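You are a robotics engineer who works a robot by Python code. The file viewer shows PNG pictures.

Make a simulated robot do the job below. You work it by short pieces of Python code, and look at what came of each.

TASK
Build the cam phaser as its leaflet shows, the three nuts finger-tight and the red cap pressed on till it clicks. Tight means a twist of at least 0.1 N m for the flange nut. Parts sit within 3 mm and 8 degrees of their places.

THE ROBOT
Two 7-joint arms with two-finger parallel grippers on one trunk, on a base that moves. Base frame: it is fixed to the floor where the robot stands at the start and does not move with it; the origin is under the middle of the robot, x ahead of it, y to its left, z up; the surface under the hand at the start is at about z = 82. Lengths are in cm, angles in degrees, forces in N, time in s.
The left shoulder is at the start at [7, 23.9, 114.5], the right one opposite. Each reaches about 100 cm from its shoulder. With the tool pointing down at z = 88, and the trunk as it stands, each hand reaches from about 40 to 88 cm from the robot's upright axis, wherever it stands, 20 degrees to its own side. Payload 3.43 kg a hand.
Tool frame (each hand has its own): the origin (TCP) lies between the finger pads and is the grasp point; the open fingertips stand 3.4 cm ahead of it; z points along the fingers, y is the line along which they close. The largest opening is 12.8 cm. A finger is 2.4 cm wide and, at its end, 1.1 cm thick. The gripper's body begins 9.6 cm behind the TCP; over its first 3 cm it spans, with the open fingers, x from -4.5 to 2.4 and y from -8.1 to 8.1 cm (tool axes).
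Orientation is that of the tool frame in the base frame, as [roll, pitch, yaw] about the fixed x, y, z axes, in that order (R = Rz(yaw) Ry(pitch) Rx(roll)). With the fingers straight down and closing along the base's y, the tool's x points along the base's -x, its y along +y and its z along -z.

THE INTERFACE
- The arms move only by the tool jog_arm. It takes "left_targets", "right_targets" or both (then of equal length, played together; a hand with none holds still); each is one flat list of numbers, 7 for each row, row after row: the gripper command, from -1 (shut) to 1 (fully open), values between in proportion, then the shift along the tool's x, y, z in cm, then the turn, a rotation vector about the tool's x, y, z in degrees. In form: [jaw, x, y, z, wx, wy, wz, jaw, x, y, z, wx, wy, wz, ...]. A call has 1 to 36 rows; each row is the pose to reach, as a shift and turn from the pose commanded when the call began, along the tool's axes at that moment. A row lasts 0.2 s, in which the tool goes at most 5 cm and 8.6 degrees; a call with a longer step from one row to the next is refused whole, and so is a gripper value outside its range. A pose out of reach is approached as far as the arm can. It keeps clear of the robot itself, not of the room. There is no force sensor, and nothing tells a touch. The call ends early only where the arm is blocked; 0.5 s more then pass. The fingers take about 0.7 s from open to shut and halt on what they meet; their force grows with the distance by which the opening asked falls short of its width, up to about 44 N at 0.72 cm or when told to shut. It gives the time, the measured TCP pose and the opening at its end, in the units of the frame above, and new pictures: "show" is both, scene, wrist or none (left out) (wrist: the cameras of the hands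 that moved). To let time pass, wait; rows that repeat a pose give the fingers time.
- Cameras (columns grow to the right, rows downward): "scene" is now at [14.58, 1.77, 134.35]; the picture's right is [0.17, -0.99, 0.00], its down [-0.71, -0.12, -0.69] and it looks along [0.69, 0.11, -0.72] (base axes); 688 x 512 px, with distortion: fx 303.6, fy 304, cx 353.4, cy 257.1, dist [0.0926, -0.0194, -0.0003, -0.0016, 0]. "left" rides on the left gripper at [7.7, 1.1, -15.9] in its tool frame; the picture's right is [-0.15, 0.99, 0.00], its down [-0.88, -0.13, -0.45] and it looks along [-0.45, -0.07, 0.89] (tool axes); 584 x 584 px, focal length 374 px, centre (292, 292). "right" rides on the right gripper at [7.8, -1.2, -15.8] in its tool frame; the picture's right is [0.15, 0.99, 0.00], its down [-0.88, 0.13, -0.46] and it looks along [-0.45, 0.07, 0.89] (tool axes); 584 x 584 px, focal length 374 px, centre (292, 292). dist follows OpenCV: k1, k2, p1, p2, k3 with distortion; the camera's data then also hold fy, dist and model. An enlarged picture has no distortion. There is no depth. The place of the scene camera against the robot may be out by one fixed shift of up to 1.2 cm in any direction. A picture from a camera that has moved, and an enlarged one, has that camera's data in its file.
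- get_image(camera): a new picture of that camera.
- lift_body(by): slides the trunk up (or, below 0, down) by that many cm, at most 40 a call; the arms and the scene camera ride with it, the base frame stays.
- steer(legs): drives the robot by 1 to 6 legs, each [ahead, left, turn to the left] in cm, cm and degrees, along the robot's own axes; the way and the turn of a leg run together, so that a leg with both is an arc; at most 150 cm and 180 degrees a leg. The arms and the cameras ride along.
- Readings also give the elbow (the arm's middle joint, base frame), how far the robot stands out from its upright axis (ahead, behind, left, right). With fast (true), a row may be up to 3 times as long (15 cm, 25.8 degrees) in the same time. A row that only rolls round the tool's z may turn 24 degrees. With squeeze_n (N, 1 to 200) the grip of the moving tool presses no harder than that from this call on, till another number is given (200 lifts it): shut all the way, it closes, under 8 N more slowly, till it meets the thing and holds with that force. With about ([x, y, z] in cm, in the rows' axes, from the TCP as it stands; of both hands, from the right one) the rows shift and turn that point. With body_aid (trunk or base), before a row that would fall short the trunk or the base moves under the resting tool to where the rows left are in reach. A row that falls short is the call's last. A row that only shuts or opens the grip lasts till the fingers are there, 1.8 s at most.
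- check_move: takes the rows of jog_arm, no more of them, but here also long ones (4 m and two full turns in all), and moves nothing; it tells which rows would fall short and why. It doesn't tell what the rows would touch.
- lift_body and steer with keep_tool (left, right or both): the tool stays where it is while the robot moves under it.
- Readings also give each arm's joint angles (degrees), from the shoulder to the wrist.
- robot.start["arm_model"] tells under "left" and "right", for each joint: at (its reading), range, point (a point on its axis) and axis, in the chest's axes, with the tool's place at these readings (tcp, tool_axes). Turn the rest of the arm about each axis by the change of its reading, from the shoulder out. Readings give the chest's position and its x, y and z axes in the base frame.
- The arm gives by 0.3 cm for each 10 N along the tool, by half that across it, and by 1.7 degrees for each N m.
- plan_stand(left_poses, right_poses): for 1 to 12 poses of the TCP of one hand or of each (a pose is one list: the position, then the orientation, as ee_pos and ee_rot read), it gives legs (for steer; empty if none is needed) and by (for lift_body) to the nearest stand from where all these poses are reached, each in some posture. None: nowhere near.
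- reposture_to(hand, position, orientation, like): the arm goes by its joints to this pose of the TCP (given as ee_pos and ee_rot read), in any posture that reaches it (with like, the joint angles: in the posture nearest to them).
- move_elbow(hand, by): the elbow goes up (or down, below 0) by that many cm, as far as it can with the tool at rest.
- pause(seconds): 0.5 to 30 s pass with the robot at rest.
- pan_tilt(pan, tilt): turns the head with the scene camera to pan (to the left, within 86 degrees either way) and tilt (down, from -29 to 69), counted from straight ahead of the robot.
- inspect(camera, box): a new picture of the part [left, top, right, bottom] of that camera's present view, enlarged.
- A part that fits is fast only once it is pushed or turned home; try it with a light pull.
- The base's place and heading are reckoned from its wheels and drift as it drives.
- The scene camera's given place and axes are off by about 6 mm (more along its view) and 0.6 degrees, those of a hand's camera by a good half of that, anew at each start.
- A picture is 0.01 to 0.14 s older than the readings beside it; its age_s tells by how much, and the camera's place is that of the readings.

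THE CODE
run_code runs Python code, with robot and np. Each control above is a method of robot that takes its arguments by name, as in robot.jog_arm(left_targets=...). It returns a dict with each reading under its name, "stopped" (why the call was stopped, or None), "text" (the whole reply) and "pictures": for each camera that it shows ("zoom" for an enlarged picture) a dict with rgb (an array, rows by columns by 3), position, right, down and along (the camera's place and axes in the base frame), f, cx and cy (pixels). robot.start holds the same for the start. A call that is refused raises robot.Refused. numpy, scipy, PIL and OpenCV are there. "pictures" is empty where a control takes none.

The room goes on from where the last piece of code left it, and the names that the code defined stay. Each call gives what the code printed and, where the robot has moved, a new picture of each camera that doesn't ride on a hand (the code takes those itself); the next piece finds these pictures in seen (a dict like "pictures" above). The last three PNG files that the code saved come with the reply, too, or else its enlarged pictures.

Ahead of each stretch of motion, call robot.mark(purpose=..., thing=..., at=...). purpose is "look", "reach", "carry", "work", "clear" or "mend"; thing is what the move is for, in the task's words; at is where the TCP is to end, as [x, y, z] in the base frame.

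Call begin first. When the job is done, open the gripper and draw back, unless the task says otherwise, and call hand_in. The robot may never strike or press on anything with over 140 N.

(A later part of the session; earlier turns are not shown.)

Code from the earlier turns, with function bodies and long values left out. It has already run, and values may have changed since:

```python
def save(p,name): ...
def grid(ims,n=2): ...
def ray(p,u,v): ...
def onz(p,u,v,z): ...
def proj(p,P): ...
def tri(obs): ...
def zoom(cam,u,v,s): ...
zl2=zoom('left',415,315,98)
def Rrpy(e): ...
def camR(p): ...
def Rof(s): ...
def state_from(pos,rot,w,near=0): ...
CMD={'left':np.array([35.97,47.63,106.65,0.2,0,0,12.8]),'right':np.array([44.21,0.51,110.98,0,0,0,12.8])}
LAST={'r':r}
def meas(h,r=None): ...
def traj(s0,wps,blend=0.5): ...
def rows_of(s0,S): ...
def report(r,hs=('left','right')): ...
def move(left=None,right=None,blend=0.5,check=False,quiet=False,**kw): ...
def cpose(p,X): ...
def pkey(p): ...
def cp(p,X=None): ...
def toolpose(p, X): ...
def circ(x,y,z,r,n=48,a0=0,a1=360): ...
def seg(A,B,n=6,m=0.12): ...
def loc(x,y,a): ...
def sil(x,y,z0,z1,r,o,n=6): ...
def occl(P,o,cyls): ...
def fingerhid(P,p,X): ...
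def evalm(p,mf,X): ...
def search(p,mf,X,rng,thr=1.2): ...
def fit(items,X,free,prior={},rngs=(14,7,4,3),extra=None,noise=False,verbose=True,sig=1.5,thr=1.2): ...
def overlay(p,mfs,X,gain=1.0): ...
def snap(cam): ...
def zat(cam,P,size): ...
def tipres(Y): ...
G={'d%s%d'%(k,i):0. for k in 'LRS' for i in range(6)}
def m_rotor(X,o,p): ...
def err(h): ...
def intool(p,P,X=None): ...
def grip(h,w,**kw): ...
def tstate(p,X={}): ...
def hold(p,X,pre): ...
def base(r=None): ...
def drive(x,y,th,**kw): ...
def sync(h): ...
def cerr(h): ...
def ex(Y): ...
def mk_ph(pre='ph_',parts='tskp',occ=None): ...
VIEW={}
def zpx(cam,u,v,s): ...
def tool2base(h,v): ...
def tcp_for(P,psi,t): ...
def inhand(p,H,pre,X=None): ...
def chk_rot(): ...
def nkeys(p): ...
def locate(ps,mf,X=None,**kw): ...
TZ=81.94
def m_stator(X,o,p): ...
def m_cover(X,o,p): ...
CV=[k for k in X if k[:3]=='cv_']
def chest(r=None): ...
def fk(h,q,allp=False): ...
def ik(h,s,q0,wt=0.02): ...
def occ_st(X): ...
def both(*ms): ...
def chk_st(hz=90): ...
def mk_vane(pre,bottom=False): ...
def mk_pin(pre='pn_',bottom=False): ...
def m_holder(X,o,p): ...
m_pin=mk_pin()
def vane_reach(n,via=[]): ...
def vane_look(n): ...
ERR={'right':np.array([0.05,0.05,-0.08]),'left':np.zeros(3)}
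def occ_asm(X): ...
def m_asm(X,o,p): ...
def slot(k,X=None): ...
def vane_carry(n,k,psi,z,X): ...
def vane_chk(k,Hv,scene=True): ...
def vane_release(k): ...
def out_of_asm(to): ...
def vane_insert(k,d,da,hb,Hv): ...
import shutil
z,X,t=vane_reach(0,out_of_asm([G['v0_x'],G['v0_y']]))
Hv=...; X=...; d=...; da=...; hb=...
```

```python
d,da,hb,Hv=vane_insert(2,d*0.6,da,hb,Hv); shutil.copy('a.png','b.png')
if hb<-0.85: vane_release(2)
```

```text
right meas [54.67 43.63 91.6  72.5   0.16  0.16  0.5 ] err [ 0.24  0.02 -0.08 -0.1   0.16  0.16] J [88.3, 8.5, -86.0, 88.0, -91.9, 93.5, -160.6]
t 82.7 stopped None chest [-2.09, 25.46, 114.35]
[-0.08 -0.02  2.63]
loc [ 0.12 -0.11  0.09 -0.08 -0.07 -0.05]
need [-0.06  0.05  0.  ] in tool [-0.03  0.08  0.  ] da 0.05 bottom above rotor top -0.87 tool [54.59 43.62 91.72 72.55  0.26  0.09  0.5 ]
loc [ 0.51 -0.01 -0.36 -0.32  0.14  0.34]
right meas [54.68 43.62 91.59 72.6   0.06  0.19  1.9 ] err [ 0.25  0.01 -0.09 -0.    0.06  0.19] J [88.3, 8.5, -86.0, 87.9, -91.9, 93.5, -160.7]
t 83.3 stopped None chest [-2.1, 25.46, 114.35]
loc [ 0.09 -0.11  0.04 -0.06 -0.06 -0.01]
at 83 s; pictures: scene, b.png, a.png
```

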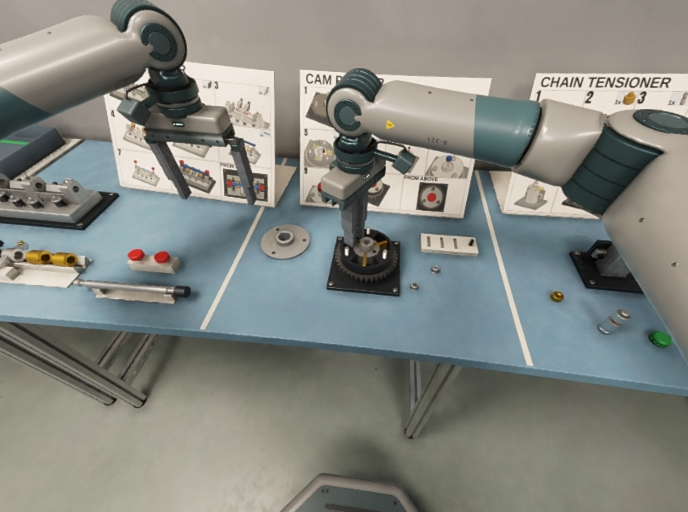

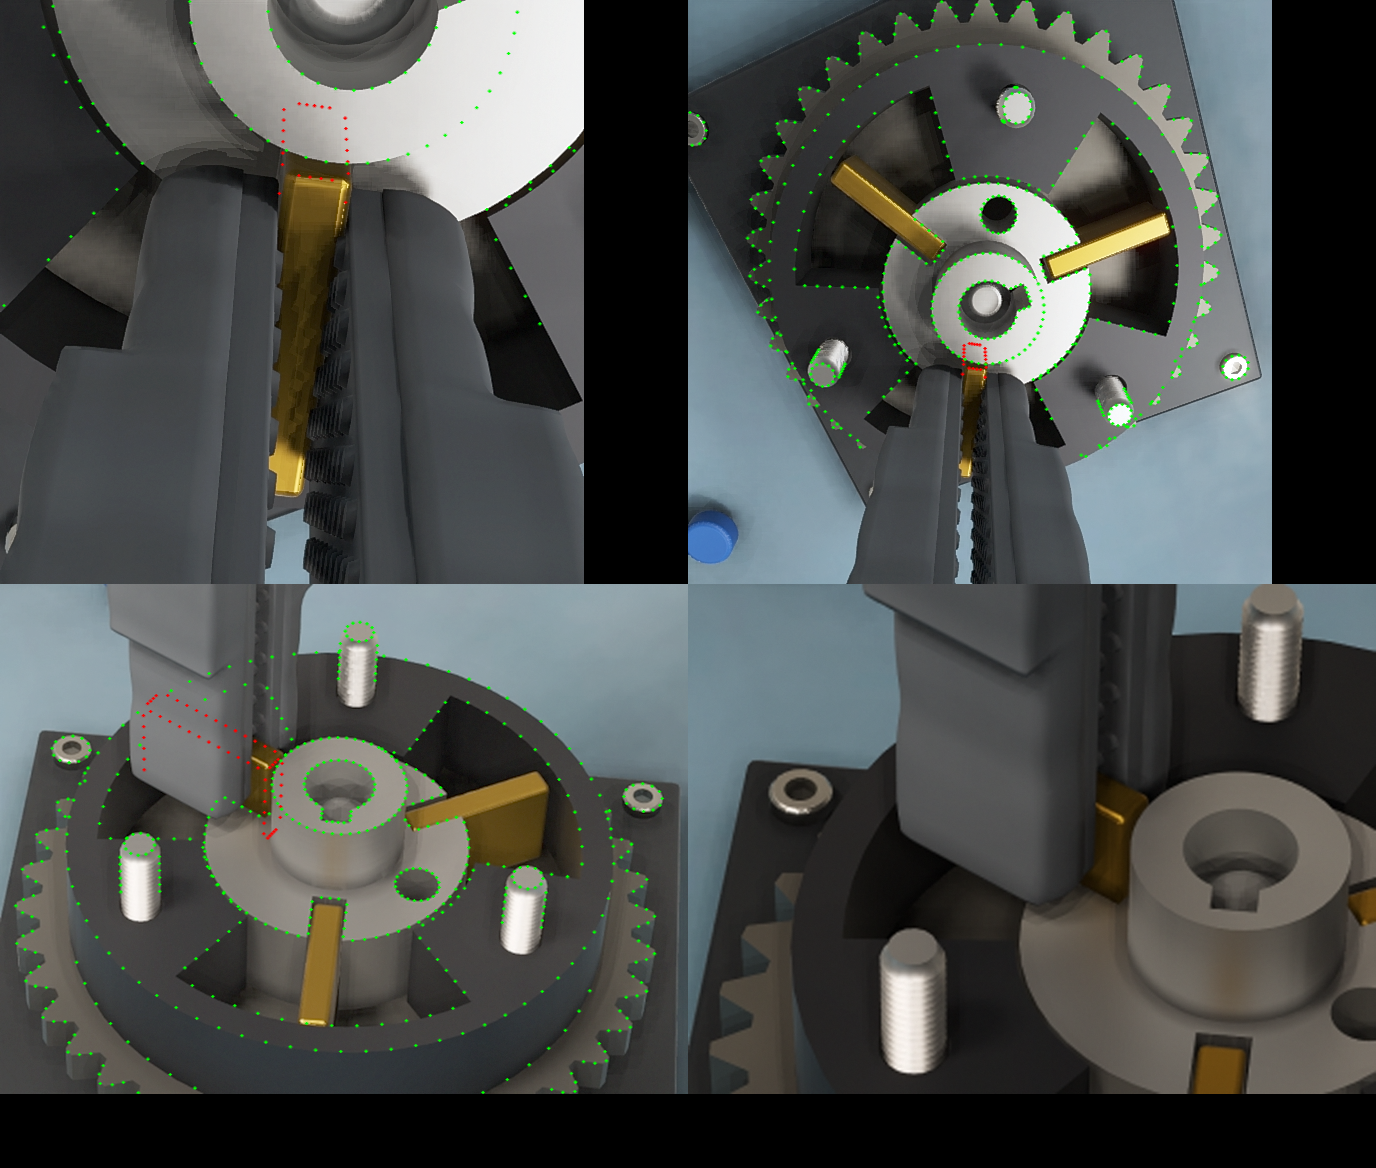

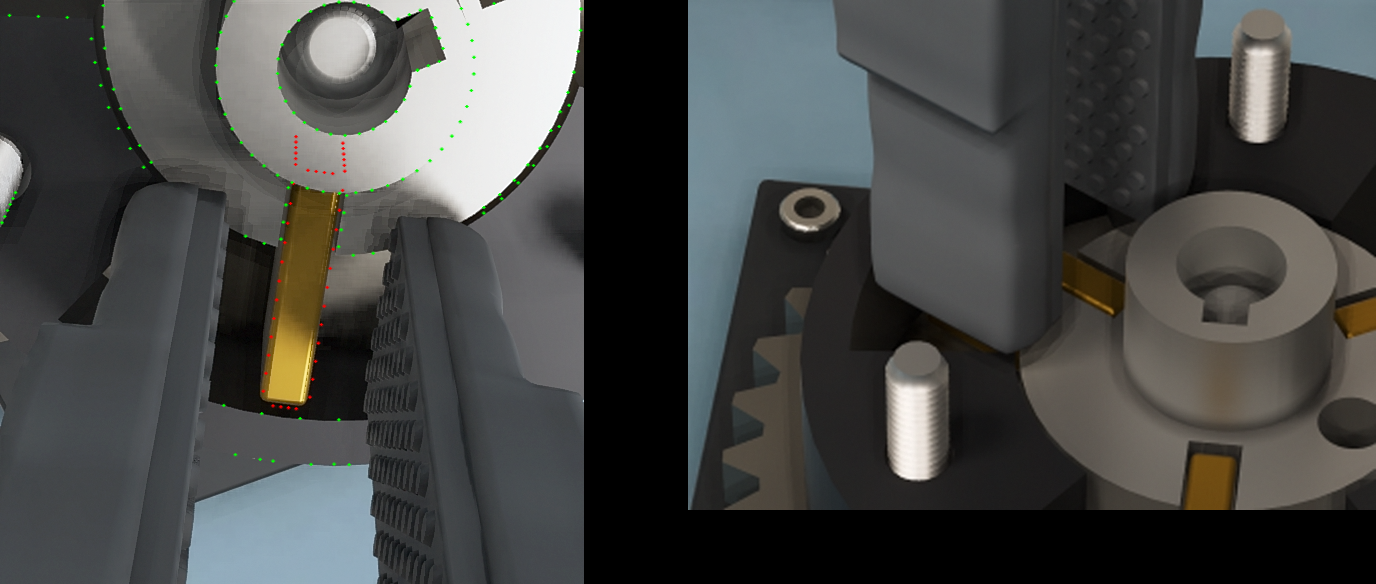

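```python
psi=45; tpin=np.array([-0.68,0,2.5]); tp=tcp_for([G['pn_x'],G['pn_y'],G['pn_z']],psi,tpin)
robot.mark(purpose='reach',thing='black pin',at=tp.tolist())
tp=tp-np.array([0.07,0.07,-0.02]); p0=CMD['right'][:3]
wp=[dict(z=94.8,v=12),dict(p=[*(p0[:2]*0.3+tp[:2]*0.7),94.8],psi=50,v=20),dict(p=tp+[0,0,3.2],psi=psi,w=2.0,v=20),dict(p=tp,v=7)]
c=move(right=wp,check=True)
if 'every' in c['text']:
    move(right=wp)
    zp=zat('right',[G['pn_x'],G['pn_y'],84.0],9)
    X=locate([zp],both(m_pin,m_holder),rngs=(16,8,5,3))
    X=fit([(zp,m_pin)],X,['pn_x','pn_y'],rngs=(6,4,3))
    t=intool(zp,[X['pn_x'],X['pn_y'],X['pn_z']],X); print('in tool',t,'true err',(tstate(zp,X)-CMD['right'])[:6])
    za=zat('scene',[G['ph_x'],G['ph_y'],88],14)
    save(grid([overlay(zp,[m_pin,m_holder],X),za['rgb']]),'a.png')
```

```text
14 rows: every row is in reach
right meas [65.97 19.08 86.94 45.1  -0.    0.28  1.96] err [-0.01 -0.08 -0.14  0.1  -0.    0.28] J [83.7, 36.2, -86.3, 91.4, -95.1, 89.9, -157.4]
t 86.5 stopped None chest [-2.01, 25.31, 114.78]
loc [ 0.   -0.1   0.06 -0.02  0.    0.04]
pn_x=66.523(0.008) pn_y=19.709(0.009)
  pts/med px [(30, 0.38)]
in tool [-0.65 -0.03  2.43] true err [ 0.07  0.1  -0.1   0.19  0.24  0.  ]
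at 87 s; pictures: scene, a.png
```

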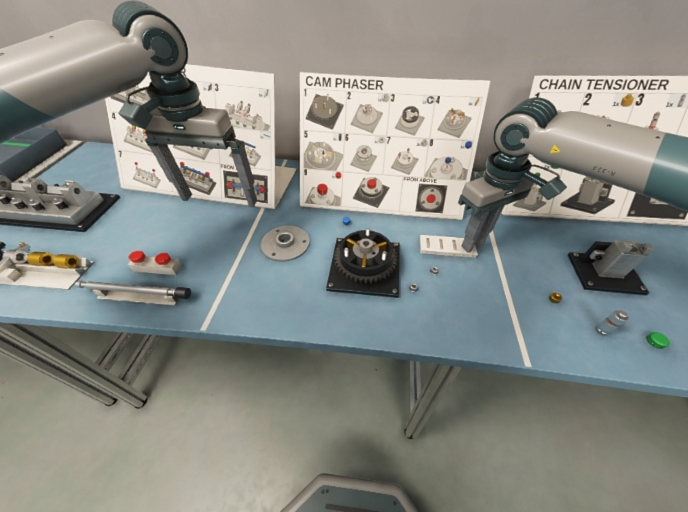

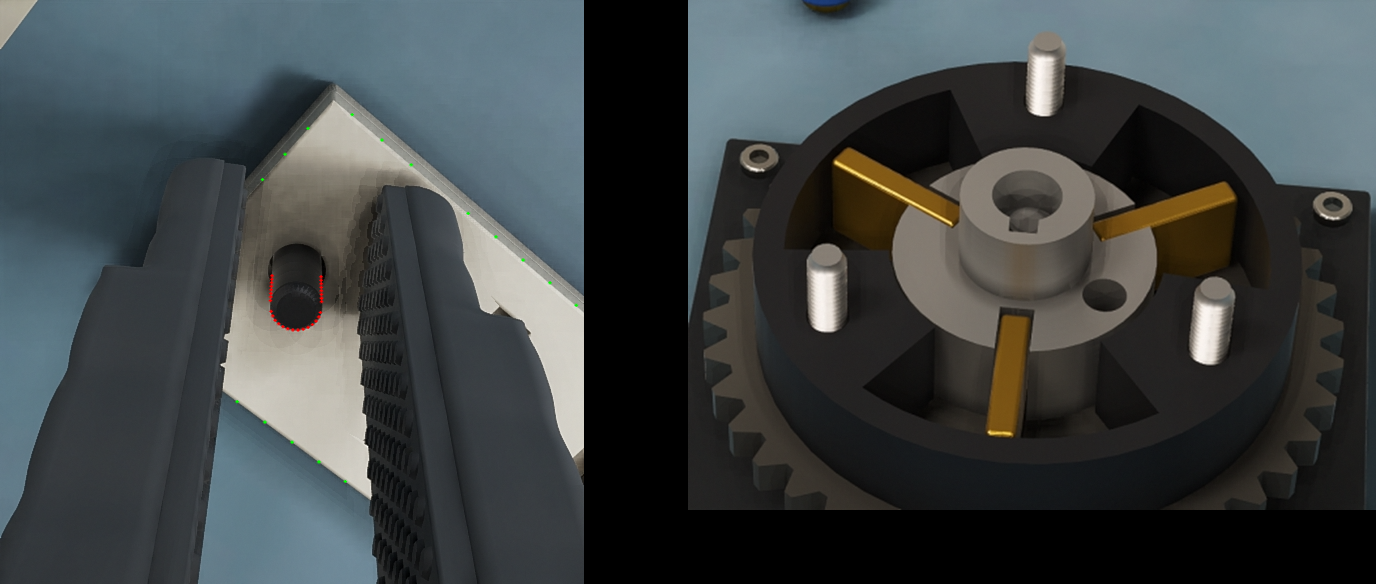

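```python
Hp=dict(t=t*[1,0,1],a=0.)
grip('right',0)
def pinhole(X=None):
    X=X or G; return loc(X['ro_x'],X['ro_y'],X['ro_a']+60)(X['ro_pd'],0,X['ro_z']+X['ro_hb'])
psi=70; tp=tcp_for(pinhole()+[0,0,0.8+2.1],psi,Hp['t'])
robot.mark(purpose='carry',thing='black pin',at=(tp-[0,0,1.7]).tolist())
tp=tp-np.array([0.1,0.07,-0.06]); p0=CMD['right'][:3].copy(); dr=(tp-p0)*[1,1,0]; dr/=np.linalg.norm(dr)
wp=[dict(d=[0,0,2.5],v=8),dict(p=[*(p0+dr*6)[:2],95.6],v=18),dict(p=[tp[0],tp[1],95.6],psi=psi,v=18),dict(p=tp,v=7)]
c=move(right=wp+[dict(d=[0,0,-2])],check=True)
m_hp=mk_pin('hp_',True)
def pin_chk(Hp):
    c=pinhole(); s=tstate(snap('right')); zv=zat('right',s[:3]-[0,0,3.6],5.5); za=zat('right',[G['ph_x'],G['ph_y'],88],15)
    X=locate([za,zv],m_asm,rngs=(12,6,4,3)); X=inhand(zv,Hp,'hp_',X)
    zs=zat('scene',[G['ph_x'],G['ph_y'],88],14); zs2=zat('scene',c+[0,0,.8],6); X=locate([zs],m_asm,X,rngs=(20,12,6,4,3))
    d=(c-[X['hp_x'],X['hp_y'],0])*[1,1,0]; hb=X['hp_z']-X['N_h']-c[2]
    print('need',d,'in tool',Rof(CMD['right']).T@d,'bottom above',round(hb,2),'tool',tstate(zv,X))
    save(grid([overlay(zv,[m_hp,m_asm],X,1.8),overlay(za,[m_hp,m_asm],X,1.3),overlay(zs,[m_hp,m_asm],X,1.5),overlay(zs2,[m_hp,m_asm],X,1.5)]),'a.png'); VIEW['zv']=zv; VIEW['zs2']=zs2
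    return X,d,hb
if 'every' in c['text']:
    move(right=wp); X,d,hb=pin_chk(Hp)
```

```text
right meas [65.96 19.11 86.93 45.1  -0.07  0.35  0.64] err [-0.02 -0.05 -0.15  0.1  -0.07  0.35] J [83.7, 36.1, -86.3, 91.4, -95.1, 90.0, -157.4]
t 87.1 stopped None chest [-2.01, 25.31, 114.78]
14 rows: every row is in reach
right meas [52.82 38.23 93.16 69.8   0.08  0.5   0.64] err [ 0.14  0.13 -0.09 -0.2   0.08  0.5 ] J [89.7, 15.8, -85.4, 98.6, -89.4, 94.3, -154.4]
t 90.0 stopped None chest [-2.15, 25.35, 114.29]
loc [ 0.12 -0.06 -0.02 -0.07 -0.1  -0.16]
loc [ 0.53 -0.03 -0.35 -0.32  0.16  0.33]
need [-0.06  0.02  0.  ] in tool [-0.    0.06  0.  ] bottom above 0.83 tool [52.85 38.14 93.22 69.8   0.2   0.39  0.64]
at 90 s; pictures: scene, a.png
```

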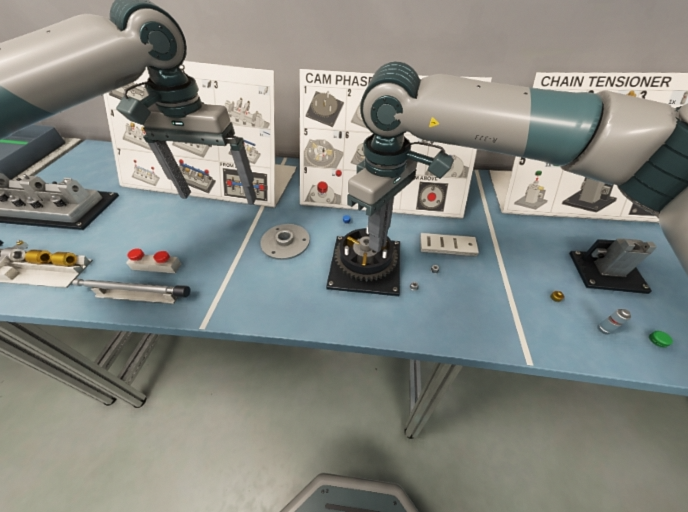

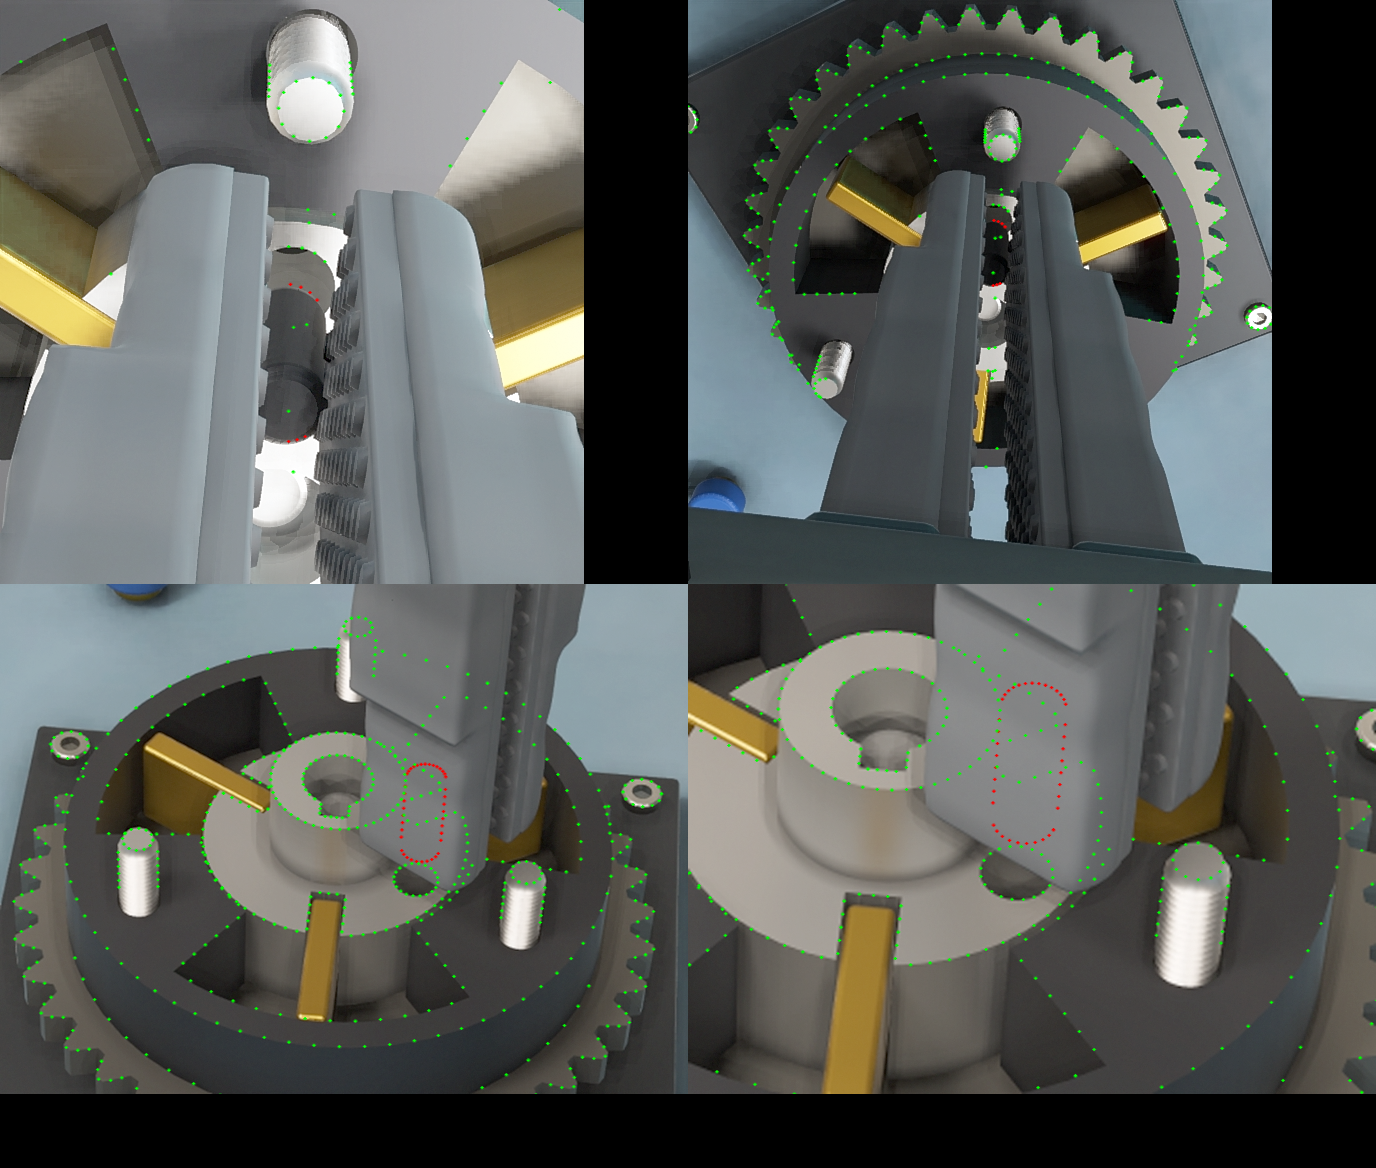

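```python
move(right=[dict(d=d+[0,0,-(hb-0.2)],v=2)],blend=0.3); X,d,hb=pin_chk(Hp)
if np.linalg.norm(d)<0.07:
    move(right=[dict(d=d*0.7+[0,0,-0.12],v=1.5),dict(d=[0,0,-(hb+0.9)+0.12],v=2)],blend=0.3); X,d,hb=pin_chk(Hp)
```

```text
right meas [52.76 38.29 92.5  69.8   0.08  0.5   0.64] err [ 0.14  0.16 -0.12 -0.2   0.08  0.5 ] J [89.2, 15.8, -85.8, 98.7, -90.0, 93.9, -154.3]
t 91.1 stopped None chest [-2.16, 25.35, 114.29]
loc [ 0.11 -0.07  0.03 -0.   -0.06 -0.1 ]
loc [ 0.56 -0.   -0.37 -0.33  0.16  0.34]
need [-0.02 -0.01  0.  ] in tool [0.02 0.01 0.  ] bottom above 0.18 tool [52.81 38.18 92.57 69.75  0.23  0.35  0.64]
right meas [52.74 38.15 91.63 69.8   0.08  0.5   0.64] err [ 0.13  0.04  0.09 -0.2   0.08  0.5 ] J [88.5, 15.8, -86.2, 98.9, -90.7, 93.3, -154.2]
t 92.3 stopped None chest [-2.16, 25.35, 114.29]
loc [ 0.04 -0.09  0.02 -0.06 -0.07 -0.09]
loc [ 0.59 -0.01 -0.35 -0.32  0.19  0.34]
need [ 0.05 -0.04  0.  ] in tool [ 0.02 -0.06 -0.  ] bottom above -0.76 tool [52.75 38.2  91.63 69.75  0.27  0.38  0.64]
at 92 s; pictures: scene, a.png
```

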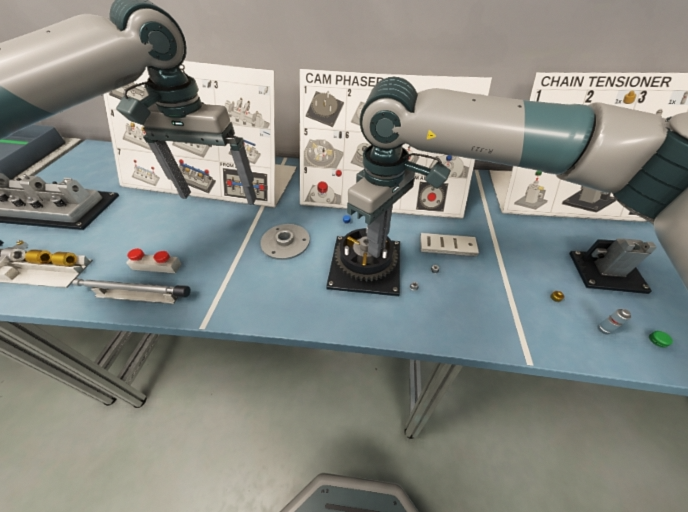

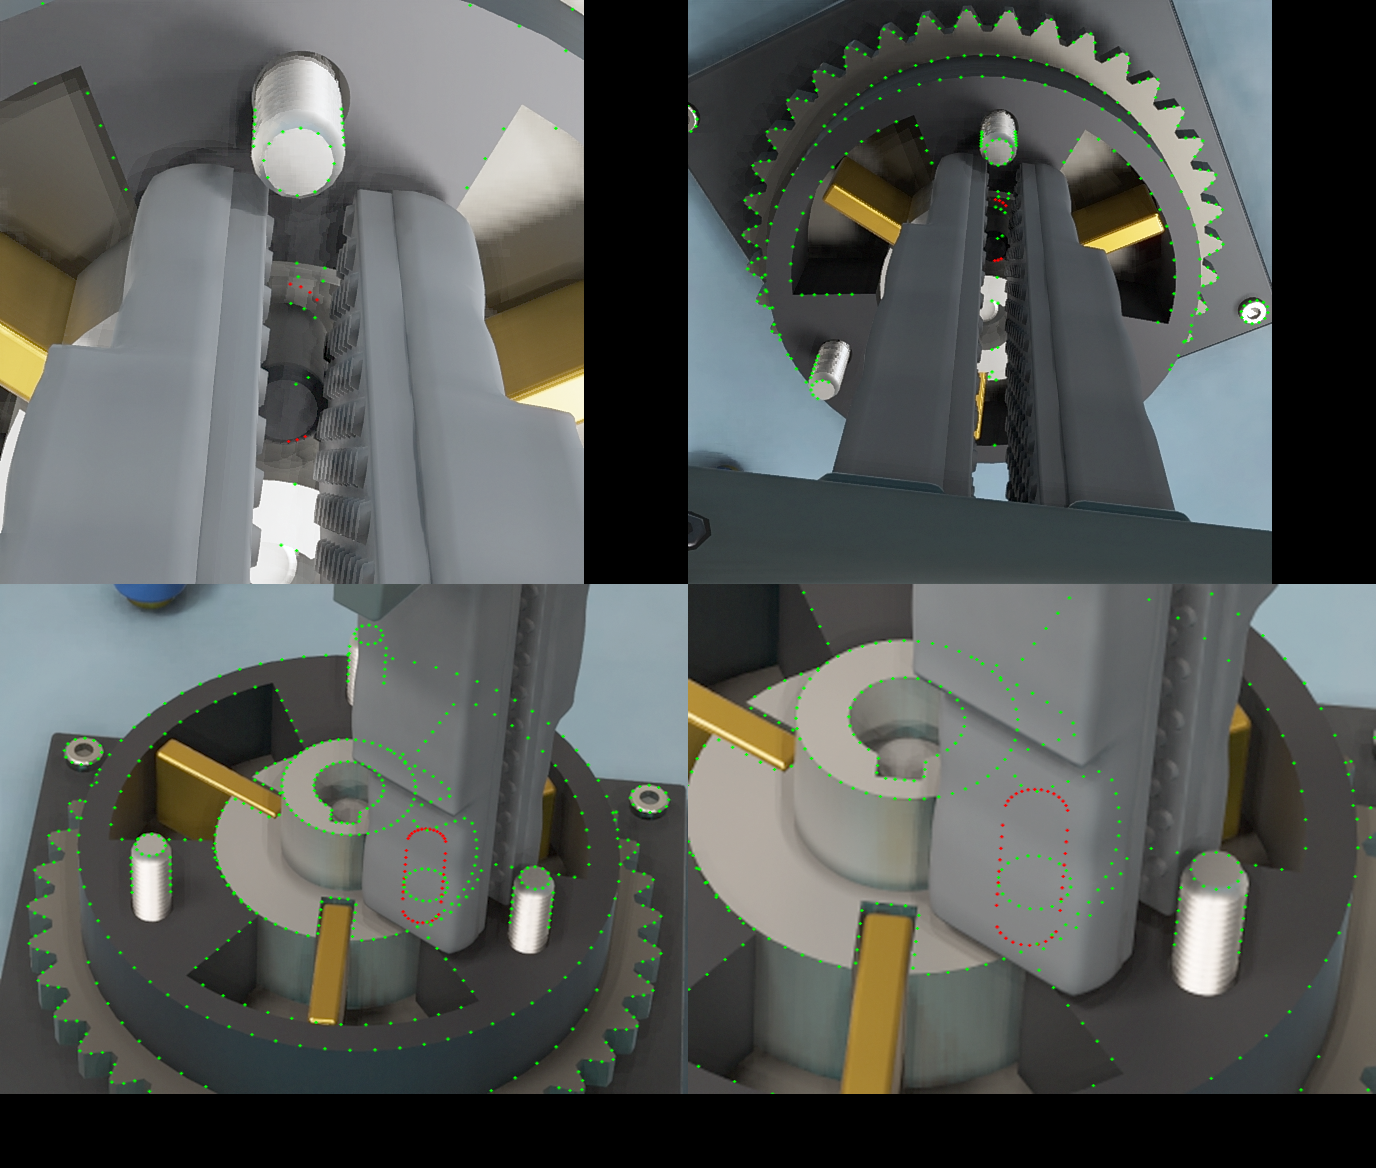

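```python
robot.mark(purpose='clear',thing='black pin',at=[55,15,95])
grip('right',1.7)
move(right=[dict(z=95,v=12),dict(p=[55,15,95],psi=20,w=3.2,v=22)])
zs=zat('scene',[G['ph_x'],G['ph_y'],88],14); X=locate([zs],m_asm,rngs=(20,12,6,4,3))
X=fit([(zs,m_asm)],X,['ro_x','ro_y','ro_a','st_x','st_y'],rngs=(4,3)); print([G[k] for k in['ro_x','ro_y','ro_a','st_x','st_y']])
zs2=zat('scene',pinhole(),7); cv1=zat('scene',[G['cv_x'],G['cv_y'],83],15)
X=fit([(cv1,m_cover)],X,['cv_x','cv_y','cv_a'])
save(grid([zs['rgb'],zs2['rgb'],snap('right')['rgb'],snap('left')['rgb']]),'a.png')
```

```text
right meas [52.57 38.25 91.57 69.7   0.03  0.09  1.65] err [-0.04  0.14  0.03 -0.3   0.03  0.09] J [88.5, 15.8, -86.3, 99.2, -91.0, 93.3, -153.9]
t 92.9 stopped None chest [-2.17, 25.35, 114.29]
right meas [54.94 15.03 94.78 20.2   0.25  0.2   3.13] err [-0.06  0.03 -0.22  0.2   0.25  0.2 ] J [90.0, 46.6, -83.3, 116.0, -87.1, 95.7, -118.2]
t 95.5 stopped None chest [-2.09, 25.36, 114.71]
loc [ 0.52 -0.09 -0.39 -0.26  0.14  0.38]
ro_x=53.598(0.004) ro_y=40.669(0.004) ro_a=191.866(0.169) st_x=53.601(0.005) st_y=40.608(0.004)
  pts/med px [(532, 0.25)]
[53.596000000000004, 40.668, 192.6, np.float64(53.61850522870652), np.float64(40.60587111711709)]
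cv_x=54.306(0.004) cv_y=60.499(0.004) cv_a=51.322(0.105)
  pts/med px [(214, 0.24)]
at 96 s; pictures: scene, a.png
```

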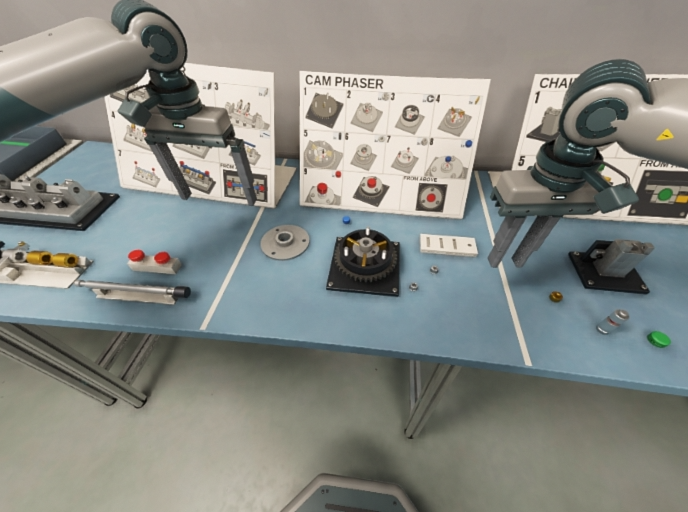

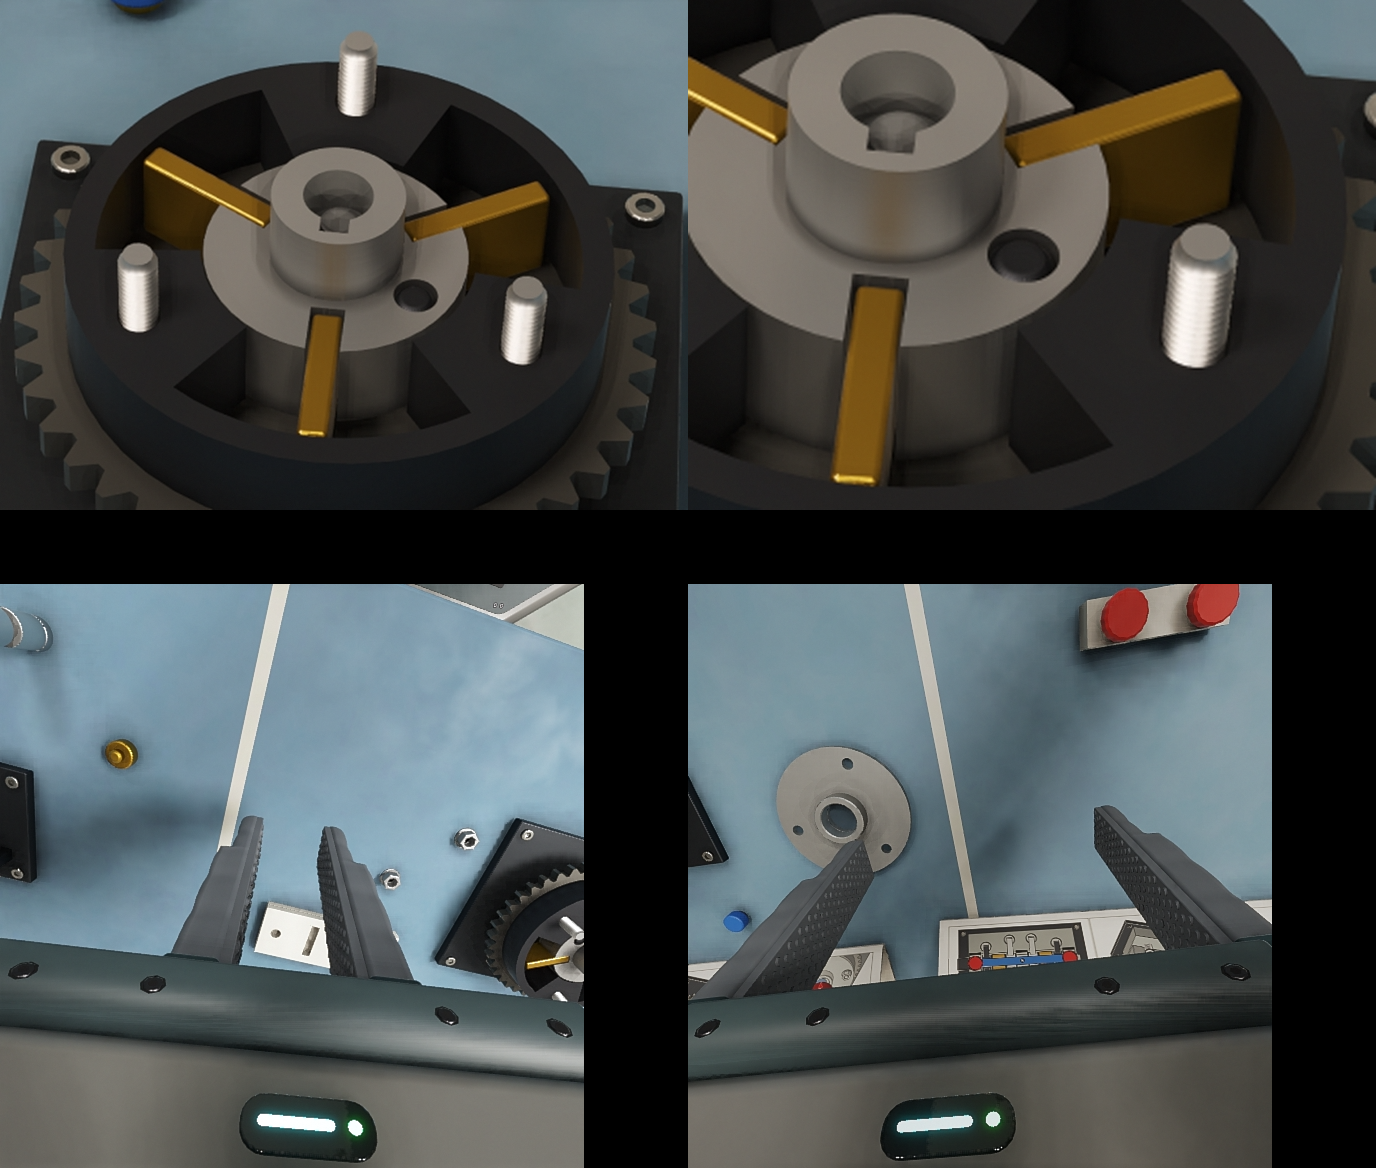

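```python
G.update({k:X[k] for k in('ro_x','ro_y','ro_a','st_x','st_y','cv_x','cv_y','cv_a')})
VIEW['nut1b']=zpx('right',466,255,60); VIEW['nut2b']=zpx('right',391,296,60); VIEW['blue_l']=zpx('left',48,337,60)
cl0=zat('left',[G['cv_x'],G['cv_y'],83],15)
tp=np.array([G['cv_x'],G['cv_y'],TZ+0.6+0.25+3.4])
robot.mark(purpose='reach',thing='cover',at=tp.tolist())
move(left=[dict(p=tp+[0,0,3.5],psi=45,w=5.8,v=18),dict(p=tp,v=7)])
cl1=zat('left',[G['cv_x'],G['cv_y'],83],15)
X=fit([(cl1,m_cover)],G,['cv_x','cv_y','cv_z','cv_a'],rngs=(20,10,5,3))
X=locate([cl0],m_cover,X,rngs=(20,10,5,3))
X=fit([(cl0,m_cover),(cl1,m_cover),(cv1,m_cover),(zl2,m_cover)][:3],X,CV,{'cv_z':(TZ,0.05),'cv_d':(4.385,0.005)},noise=True,rngs=(8,5,3))
t=intool(cl1,[X['cv_x'],X['cv_y'],X['cv_z']+X['cv_h']],X); print(t)
save(grid([overlay(cl1,m_cover,X),overlay(cl0,m_cover,X),zat('left',[G['cv_x'],G['cv_y'],83.5],6)['rgb']],3),'a.png')
```

```text
left meas [54.3  60.51 86.15 45.    0.    0.28  5.79] err [-0.01  0.01 -0.04 -0.    0.    0.28] J [79.7, 39.1, -81.3, 96.8, 82.3, -93.1, 89.3]
t 98.6 stopped None chest [-2.1, 25.12, 114.31]
cv_x=54.321(0.006) cv_y=60.623(0.006) cv_z=81.900(0.017) cv_a=51.440(0.111)
  pts/med px [(184, 0.22)]
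loc [-0.04 -0.   -0.02  0.04  0.06 -0.01]
cv_x=54.348(0.053) cv_y=60.619(0.051) cv_z=81.922(0.040) cv_h=0.597(0.013) cv_H=1.921(0.015) cv_a=51.401(0.116) cv_R=5.576(0.008) cv_d=4.384(0.005) cv_rh=0.449(0.003) cv_ri=1.420(0.005) cv_Rh=1.976(0.005)
  pts/med px [(212, 0.22), (184, 0.21), (216, 0.24)]
[0.01 0.12 3.64]
at 99 s; pictures: scene, a.png
```

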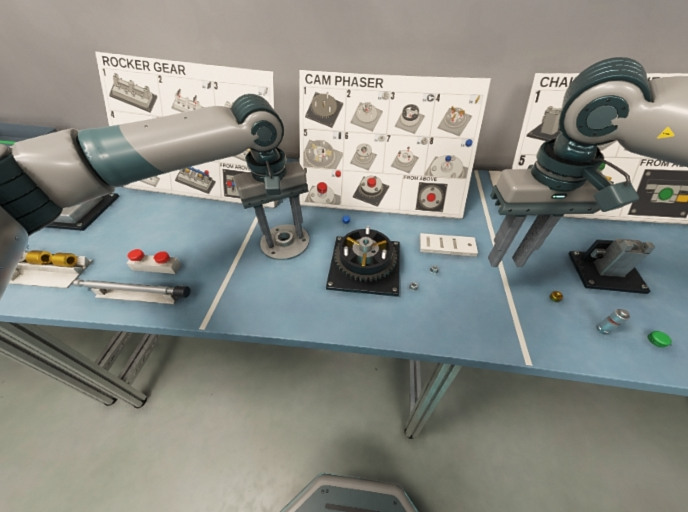

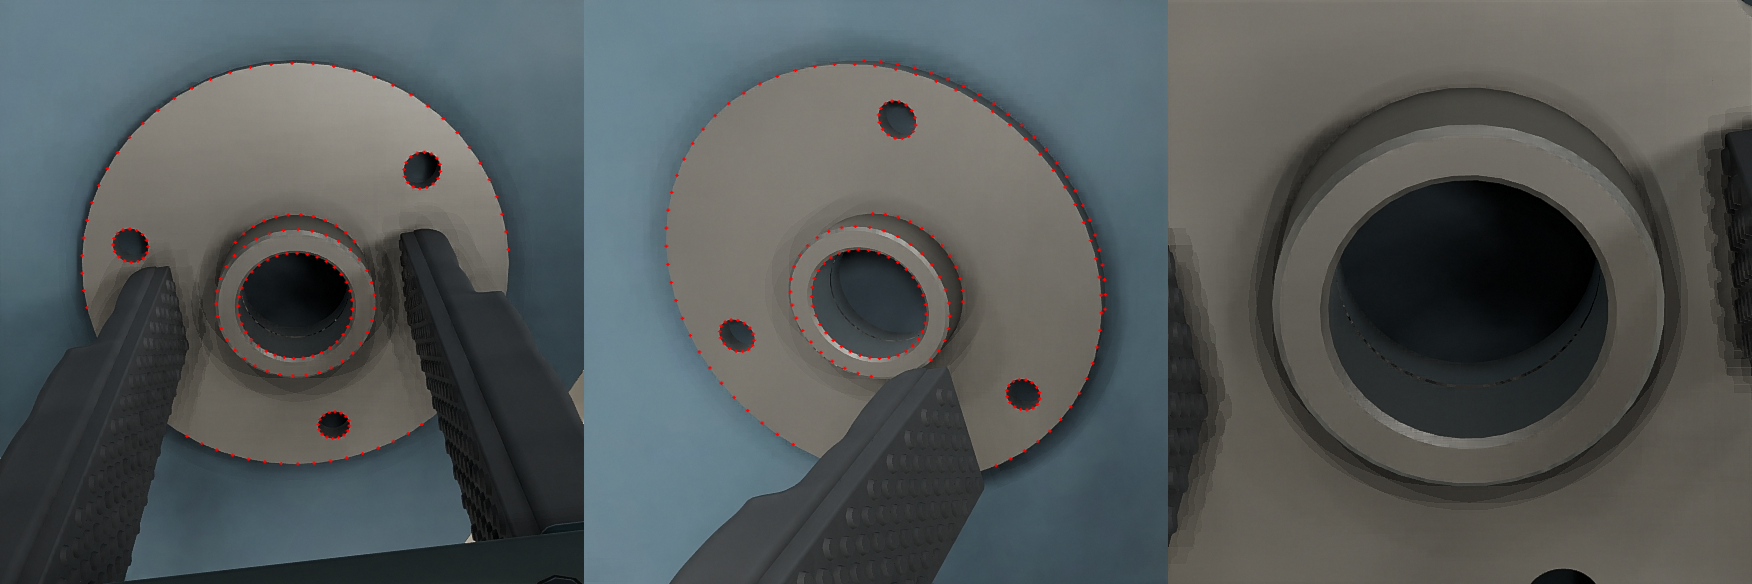

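```python
G.update(X)
move(left=[dict(d=tool2base('left',[0,0.1,0.14]),w=4.6,t=0.3),dict(w=0,t=0.5)],blend=0.1)
cl2=zat('left',[G['cv_x'],G['cv_y'],83],15)
X=fit([(cl2,m_cover)],G,['cv_x','cv_y','cv_z','cv_a'],rngs=(15,8,5,3)); H_cv=hold(cl2,X,'cv_'); print(H_cv)
robot.mark(purpose='carry',thing='cover',at=[G['ph_x'],G['ph_y'],92.0])
psi=G['ph_a']-180-H_cv['a']; tp=tcp_for([G['ph_x'],G['ph_y'],90.3],psi,H_cv['t'])
if LAST['r']['left_gripper_width']<4.2:
    move(left=[dict(z=95.2,psi=35,v=12)],blend=0.6)
    cl3=zat('left',CMD['left'][:3]-[0,0,3.5],15)
    X=fit([(cl3,m_cover)],inhand(cl3,H_cv,'cv_'),['cv_x','cv_y','cv_z','cv_a'],rngs=(15,8,5,3)); print(hold(cl3,X,'cv_'))
    save(overlay(cl3,m_cover,X),'a.png')
```

```text
left meas [54.19 60.52 86.09 45.1   0.07 -0.07  3.86] err [-0.05 -0.05  0.04  0.1   0.07 -0.07] J [79.6, 39.4, -81.3, 97.3, 81.9, -92.9, 89.5]
t 100.3 stopped None chest [-2.1, 25.12, 114.31]
cv_x=54.260(0.006) cv_y=60.573(0.005) cv_z=81.838(0.017) cv_a=51.492(0.110)
  pts/med px [(176, 0.24)]
{'t': array([ 0.05, -0.01,  4.13]), 'a': np.float64(6.256864520088023)}
left meas [54.08 60.52 95.1  35.1  -0.08 -0.06  3.86] err [-0.16 -0.05 -0.1   0.1  -0.08 -0.06] J [86.4, 39.0, -77.5, 97.3, 88.3, -100.4, 80.2]
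t 102.1 stopped None chest [-2.08, 25.13, 114.31]
cv_x=54.344(0.006) cv_y=60.541(0.005) cv_z=90.907(0.017) cv_a=41.490(0.110)
  pts/med px [(175, 0.24)]
{'t': array([ 0.05, -0.01,  4.14]), 'a': np.float64(6.275585744910643)}
at 102 s; pictures: scene, a.png
```

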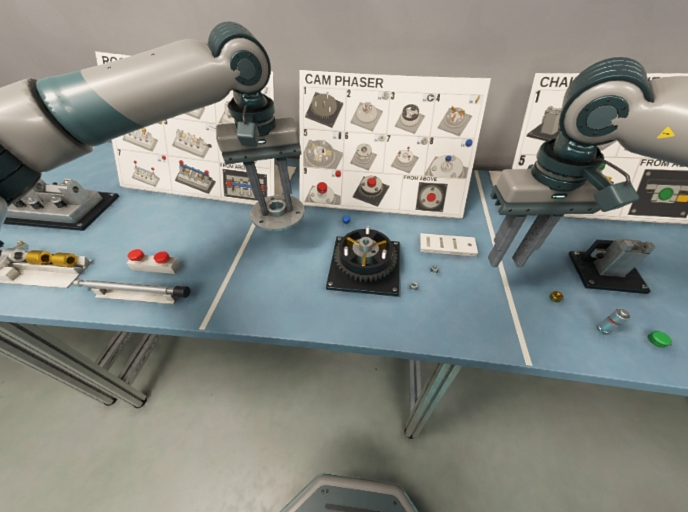

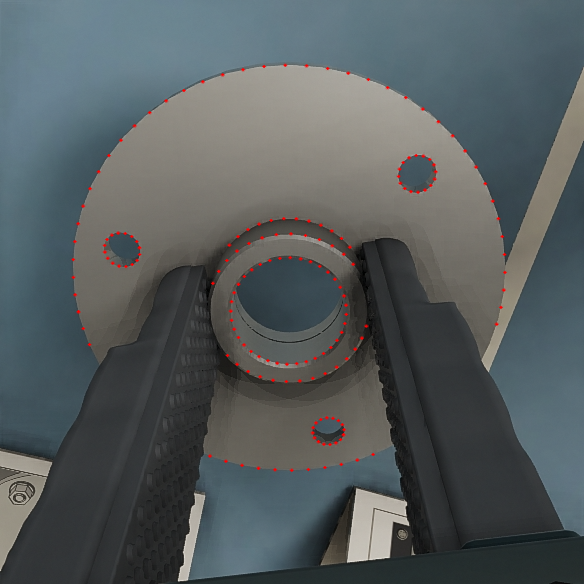

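```python
tp=tcp_for([G['ph_x'],G['ph_y'],90.25],psi,H_cv['t'])-[0.03,0.03,0]
move(left=[dict(p=[54,53,95.7],psi=24,v=16),dict(p=[tp[0],tp[1],95.5],psi=psi,v=16),dict(p=tp,v=5)])
def occ_cv(X):
    out=[]
    for rr,ra,n in[(5.0,.72,40),(3.9,.9,24),(2.5,1.1,14)]:
        for a in np.arange(n)*360/n:
            c=loc(X['cv_x'],X['cv_y'],a)(rr,0,0); out.append((c[0],c[1],ra,X['cv_z'],X['cv_z']+(.6 if rr>3 else 1.9)))
    return out
def m_asm_c(X,o,p):
    C,cy=m_asm(X,o,p); return C,cy+occ_cv(X)
def chk_cv(scene=True):
    z=zat('left',[G['ph_x']-1.5,G['ph_y']-.3,88],17)
    X=fit([(z,m_cover)],inhand(z,H_cv,'cv_'),['cv_x','cv_y','cv_z','cv_a'],rngs=(10,5,3),verbose=False); Hn=hold(z,X,'cv_'); print(Hn)
    X=locate([z],m_asm_c,X,rngs=(10,6,4,3)); X=inhand(z,Hn,'cv_',X)
    off=np.array([X['cv_x']-X['ph_x'],X['cv_y']-X['ph_y'],X['cv_z']-X['ph_z'],X['cv_a']+180-X['ph_a']]); print('off',off,'tool',tstate(z,X))
    ims=[overlay(z,[m_cover,m_asm_c],X,1.3)]
    if scene:
        zs=zat('scene',[G['ph_x'],G['ph_y'],88],16); X=locate([zs],m_asm_c,X,rngs=(20,12,6,4,3)); ims.append(overlay(zs,[m_cover,m_asm_c],X,1.3))
        Y=fit([(zs,m_cover)],X,['cv_x','cv_y','cv_a'],rngs=(6,4,3),verbose=False); print('scene says',np.array([Y['cv_x']-X['ph_x'],Y['cv_y']-X['ph_y'],Y['cv_a']+180-X['ph_a']]))
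    save(grid(ims),'a.png'); return X,off
X,off=chk_cv()
```

```text
left meas [53.66 40.67 94.3   6.1  -0.22  0.18  3.86] err [ 0.01  0.06 -0.08 -0.14 -0.22  0.18] J [86.6, 19.2, -79.4, 99.0, 88.3, -99.6, 73.0]
t 104.4 stopped None chest [-2.06, 25.07, 114.46]
{'t': array([ 0.05, -0.01,  4.13]), 'a': np.float64(6.3332065510356035)}
loc [-0.06  0.14  0.07  0.1   0.15 -0.13]
off [-0.   -0.03  4.53  0.02] tool [53.7  40.62 94.39  6.19 -0.22  0.27  3.86]
loc [ 0.6  -0.02 -0.37 -0.29  0.2   0.34]
scene says [ 0.02 -0.02  0.05]
at 104 s; pictures: scene, a.png
```

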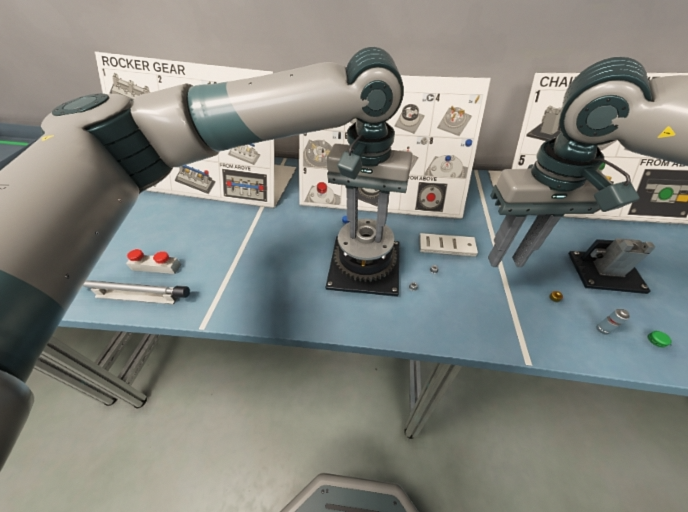

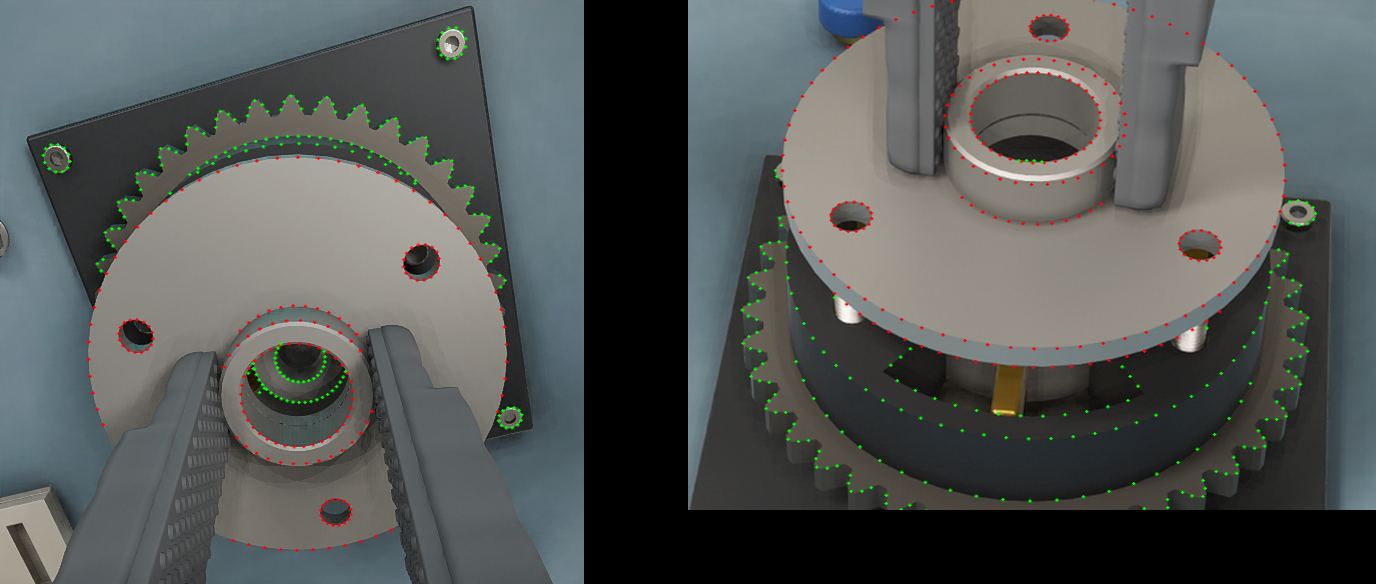

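```python
move(left=[dict(d=[-0.025,0.045,-0.4],v=2),dict(d=[0,0,-0.75],v=1.5)],blend=0.3); X,off=chk_cv()
if off[2]<3.6:
    move(left=[dict(d=[0,0,-(off[2]-2.18)-0.15],v=2.5)],blend=0.3); X,off=chk_cv()
```

```text
left meas [53.56 40.65 93.39  6.2  -0.31  0.07  3.86] err [-0.07 -0.01  0.16 -0.04 -0.31  0.07] J [86.3, 19.5, -80.8, 99.3, 87.8, -98.1, 72.9]
t 105.8 stopped None chest [-2.05, 25.22, 114.53]
{'t': array([ 0.05, -0.01,  4.13]), 'a': np.float64(6.307998850959068)}
loc [-0.01 -0.05 -0.03 -0.02  0.11 -0.12]
off [-0.06  0.03  3.45  0.04] tool [53.64 40.69 93.31  6.23 -0.23  0.2   3.86]
loc [ 0.58 -0.02 -0.35 -0.29  0.2   0.33]
scene says [-0.06  0.04  0.07]
left meas [53.58 40.69 92.14  6.2  -0.11  0.09  3.86] err [-0.05  0.03  0.33 -0.04 -0.11  0.09] J [85.3, 19.4, -81.4, 99.2, 86.5, -97.5, 72.8]
t 107.1 stopped None chest [-2.1, 25.19, 114.55]
{'t': array([ 0.06, -0.01,  4.12]), 'a': np.float64(6.157926809728668)}
loc [-0.06 -0.01  0.1   0.05  0.08 -0.16]
off [-0.02 -0.    2.22 -0.14] tool [53.68 40.64 92.06  6.2  -0.01  0.09  3.86]
loc [ 0.57 -0.03 -0.35 -0.28  0.19  0.34]
scene says [-0.03 -0.01 -0.07]
at 107 s; pictures: scene, a.png
```

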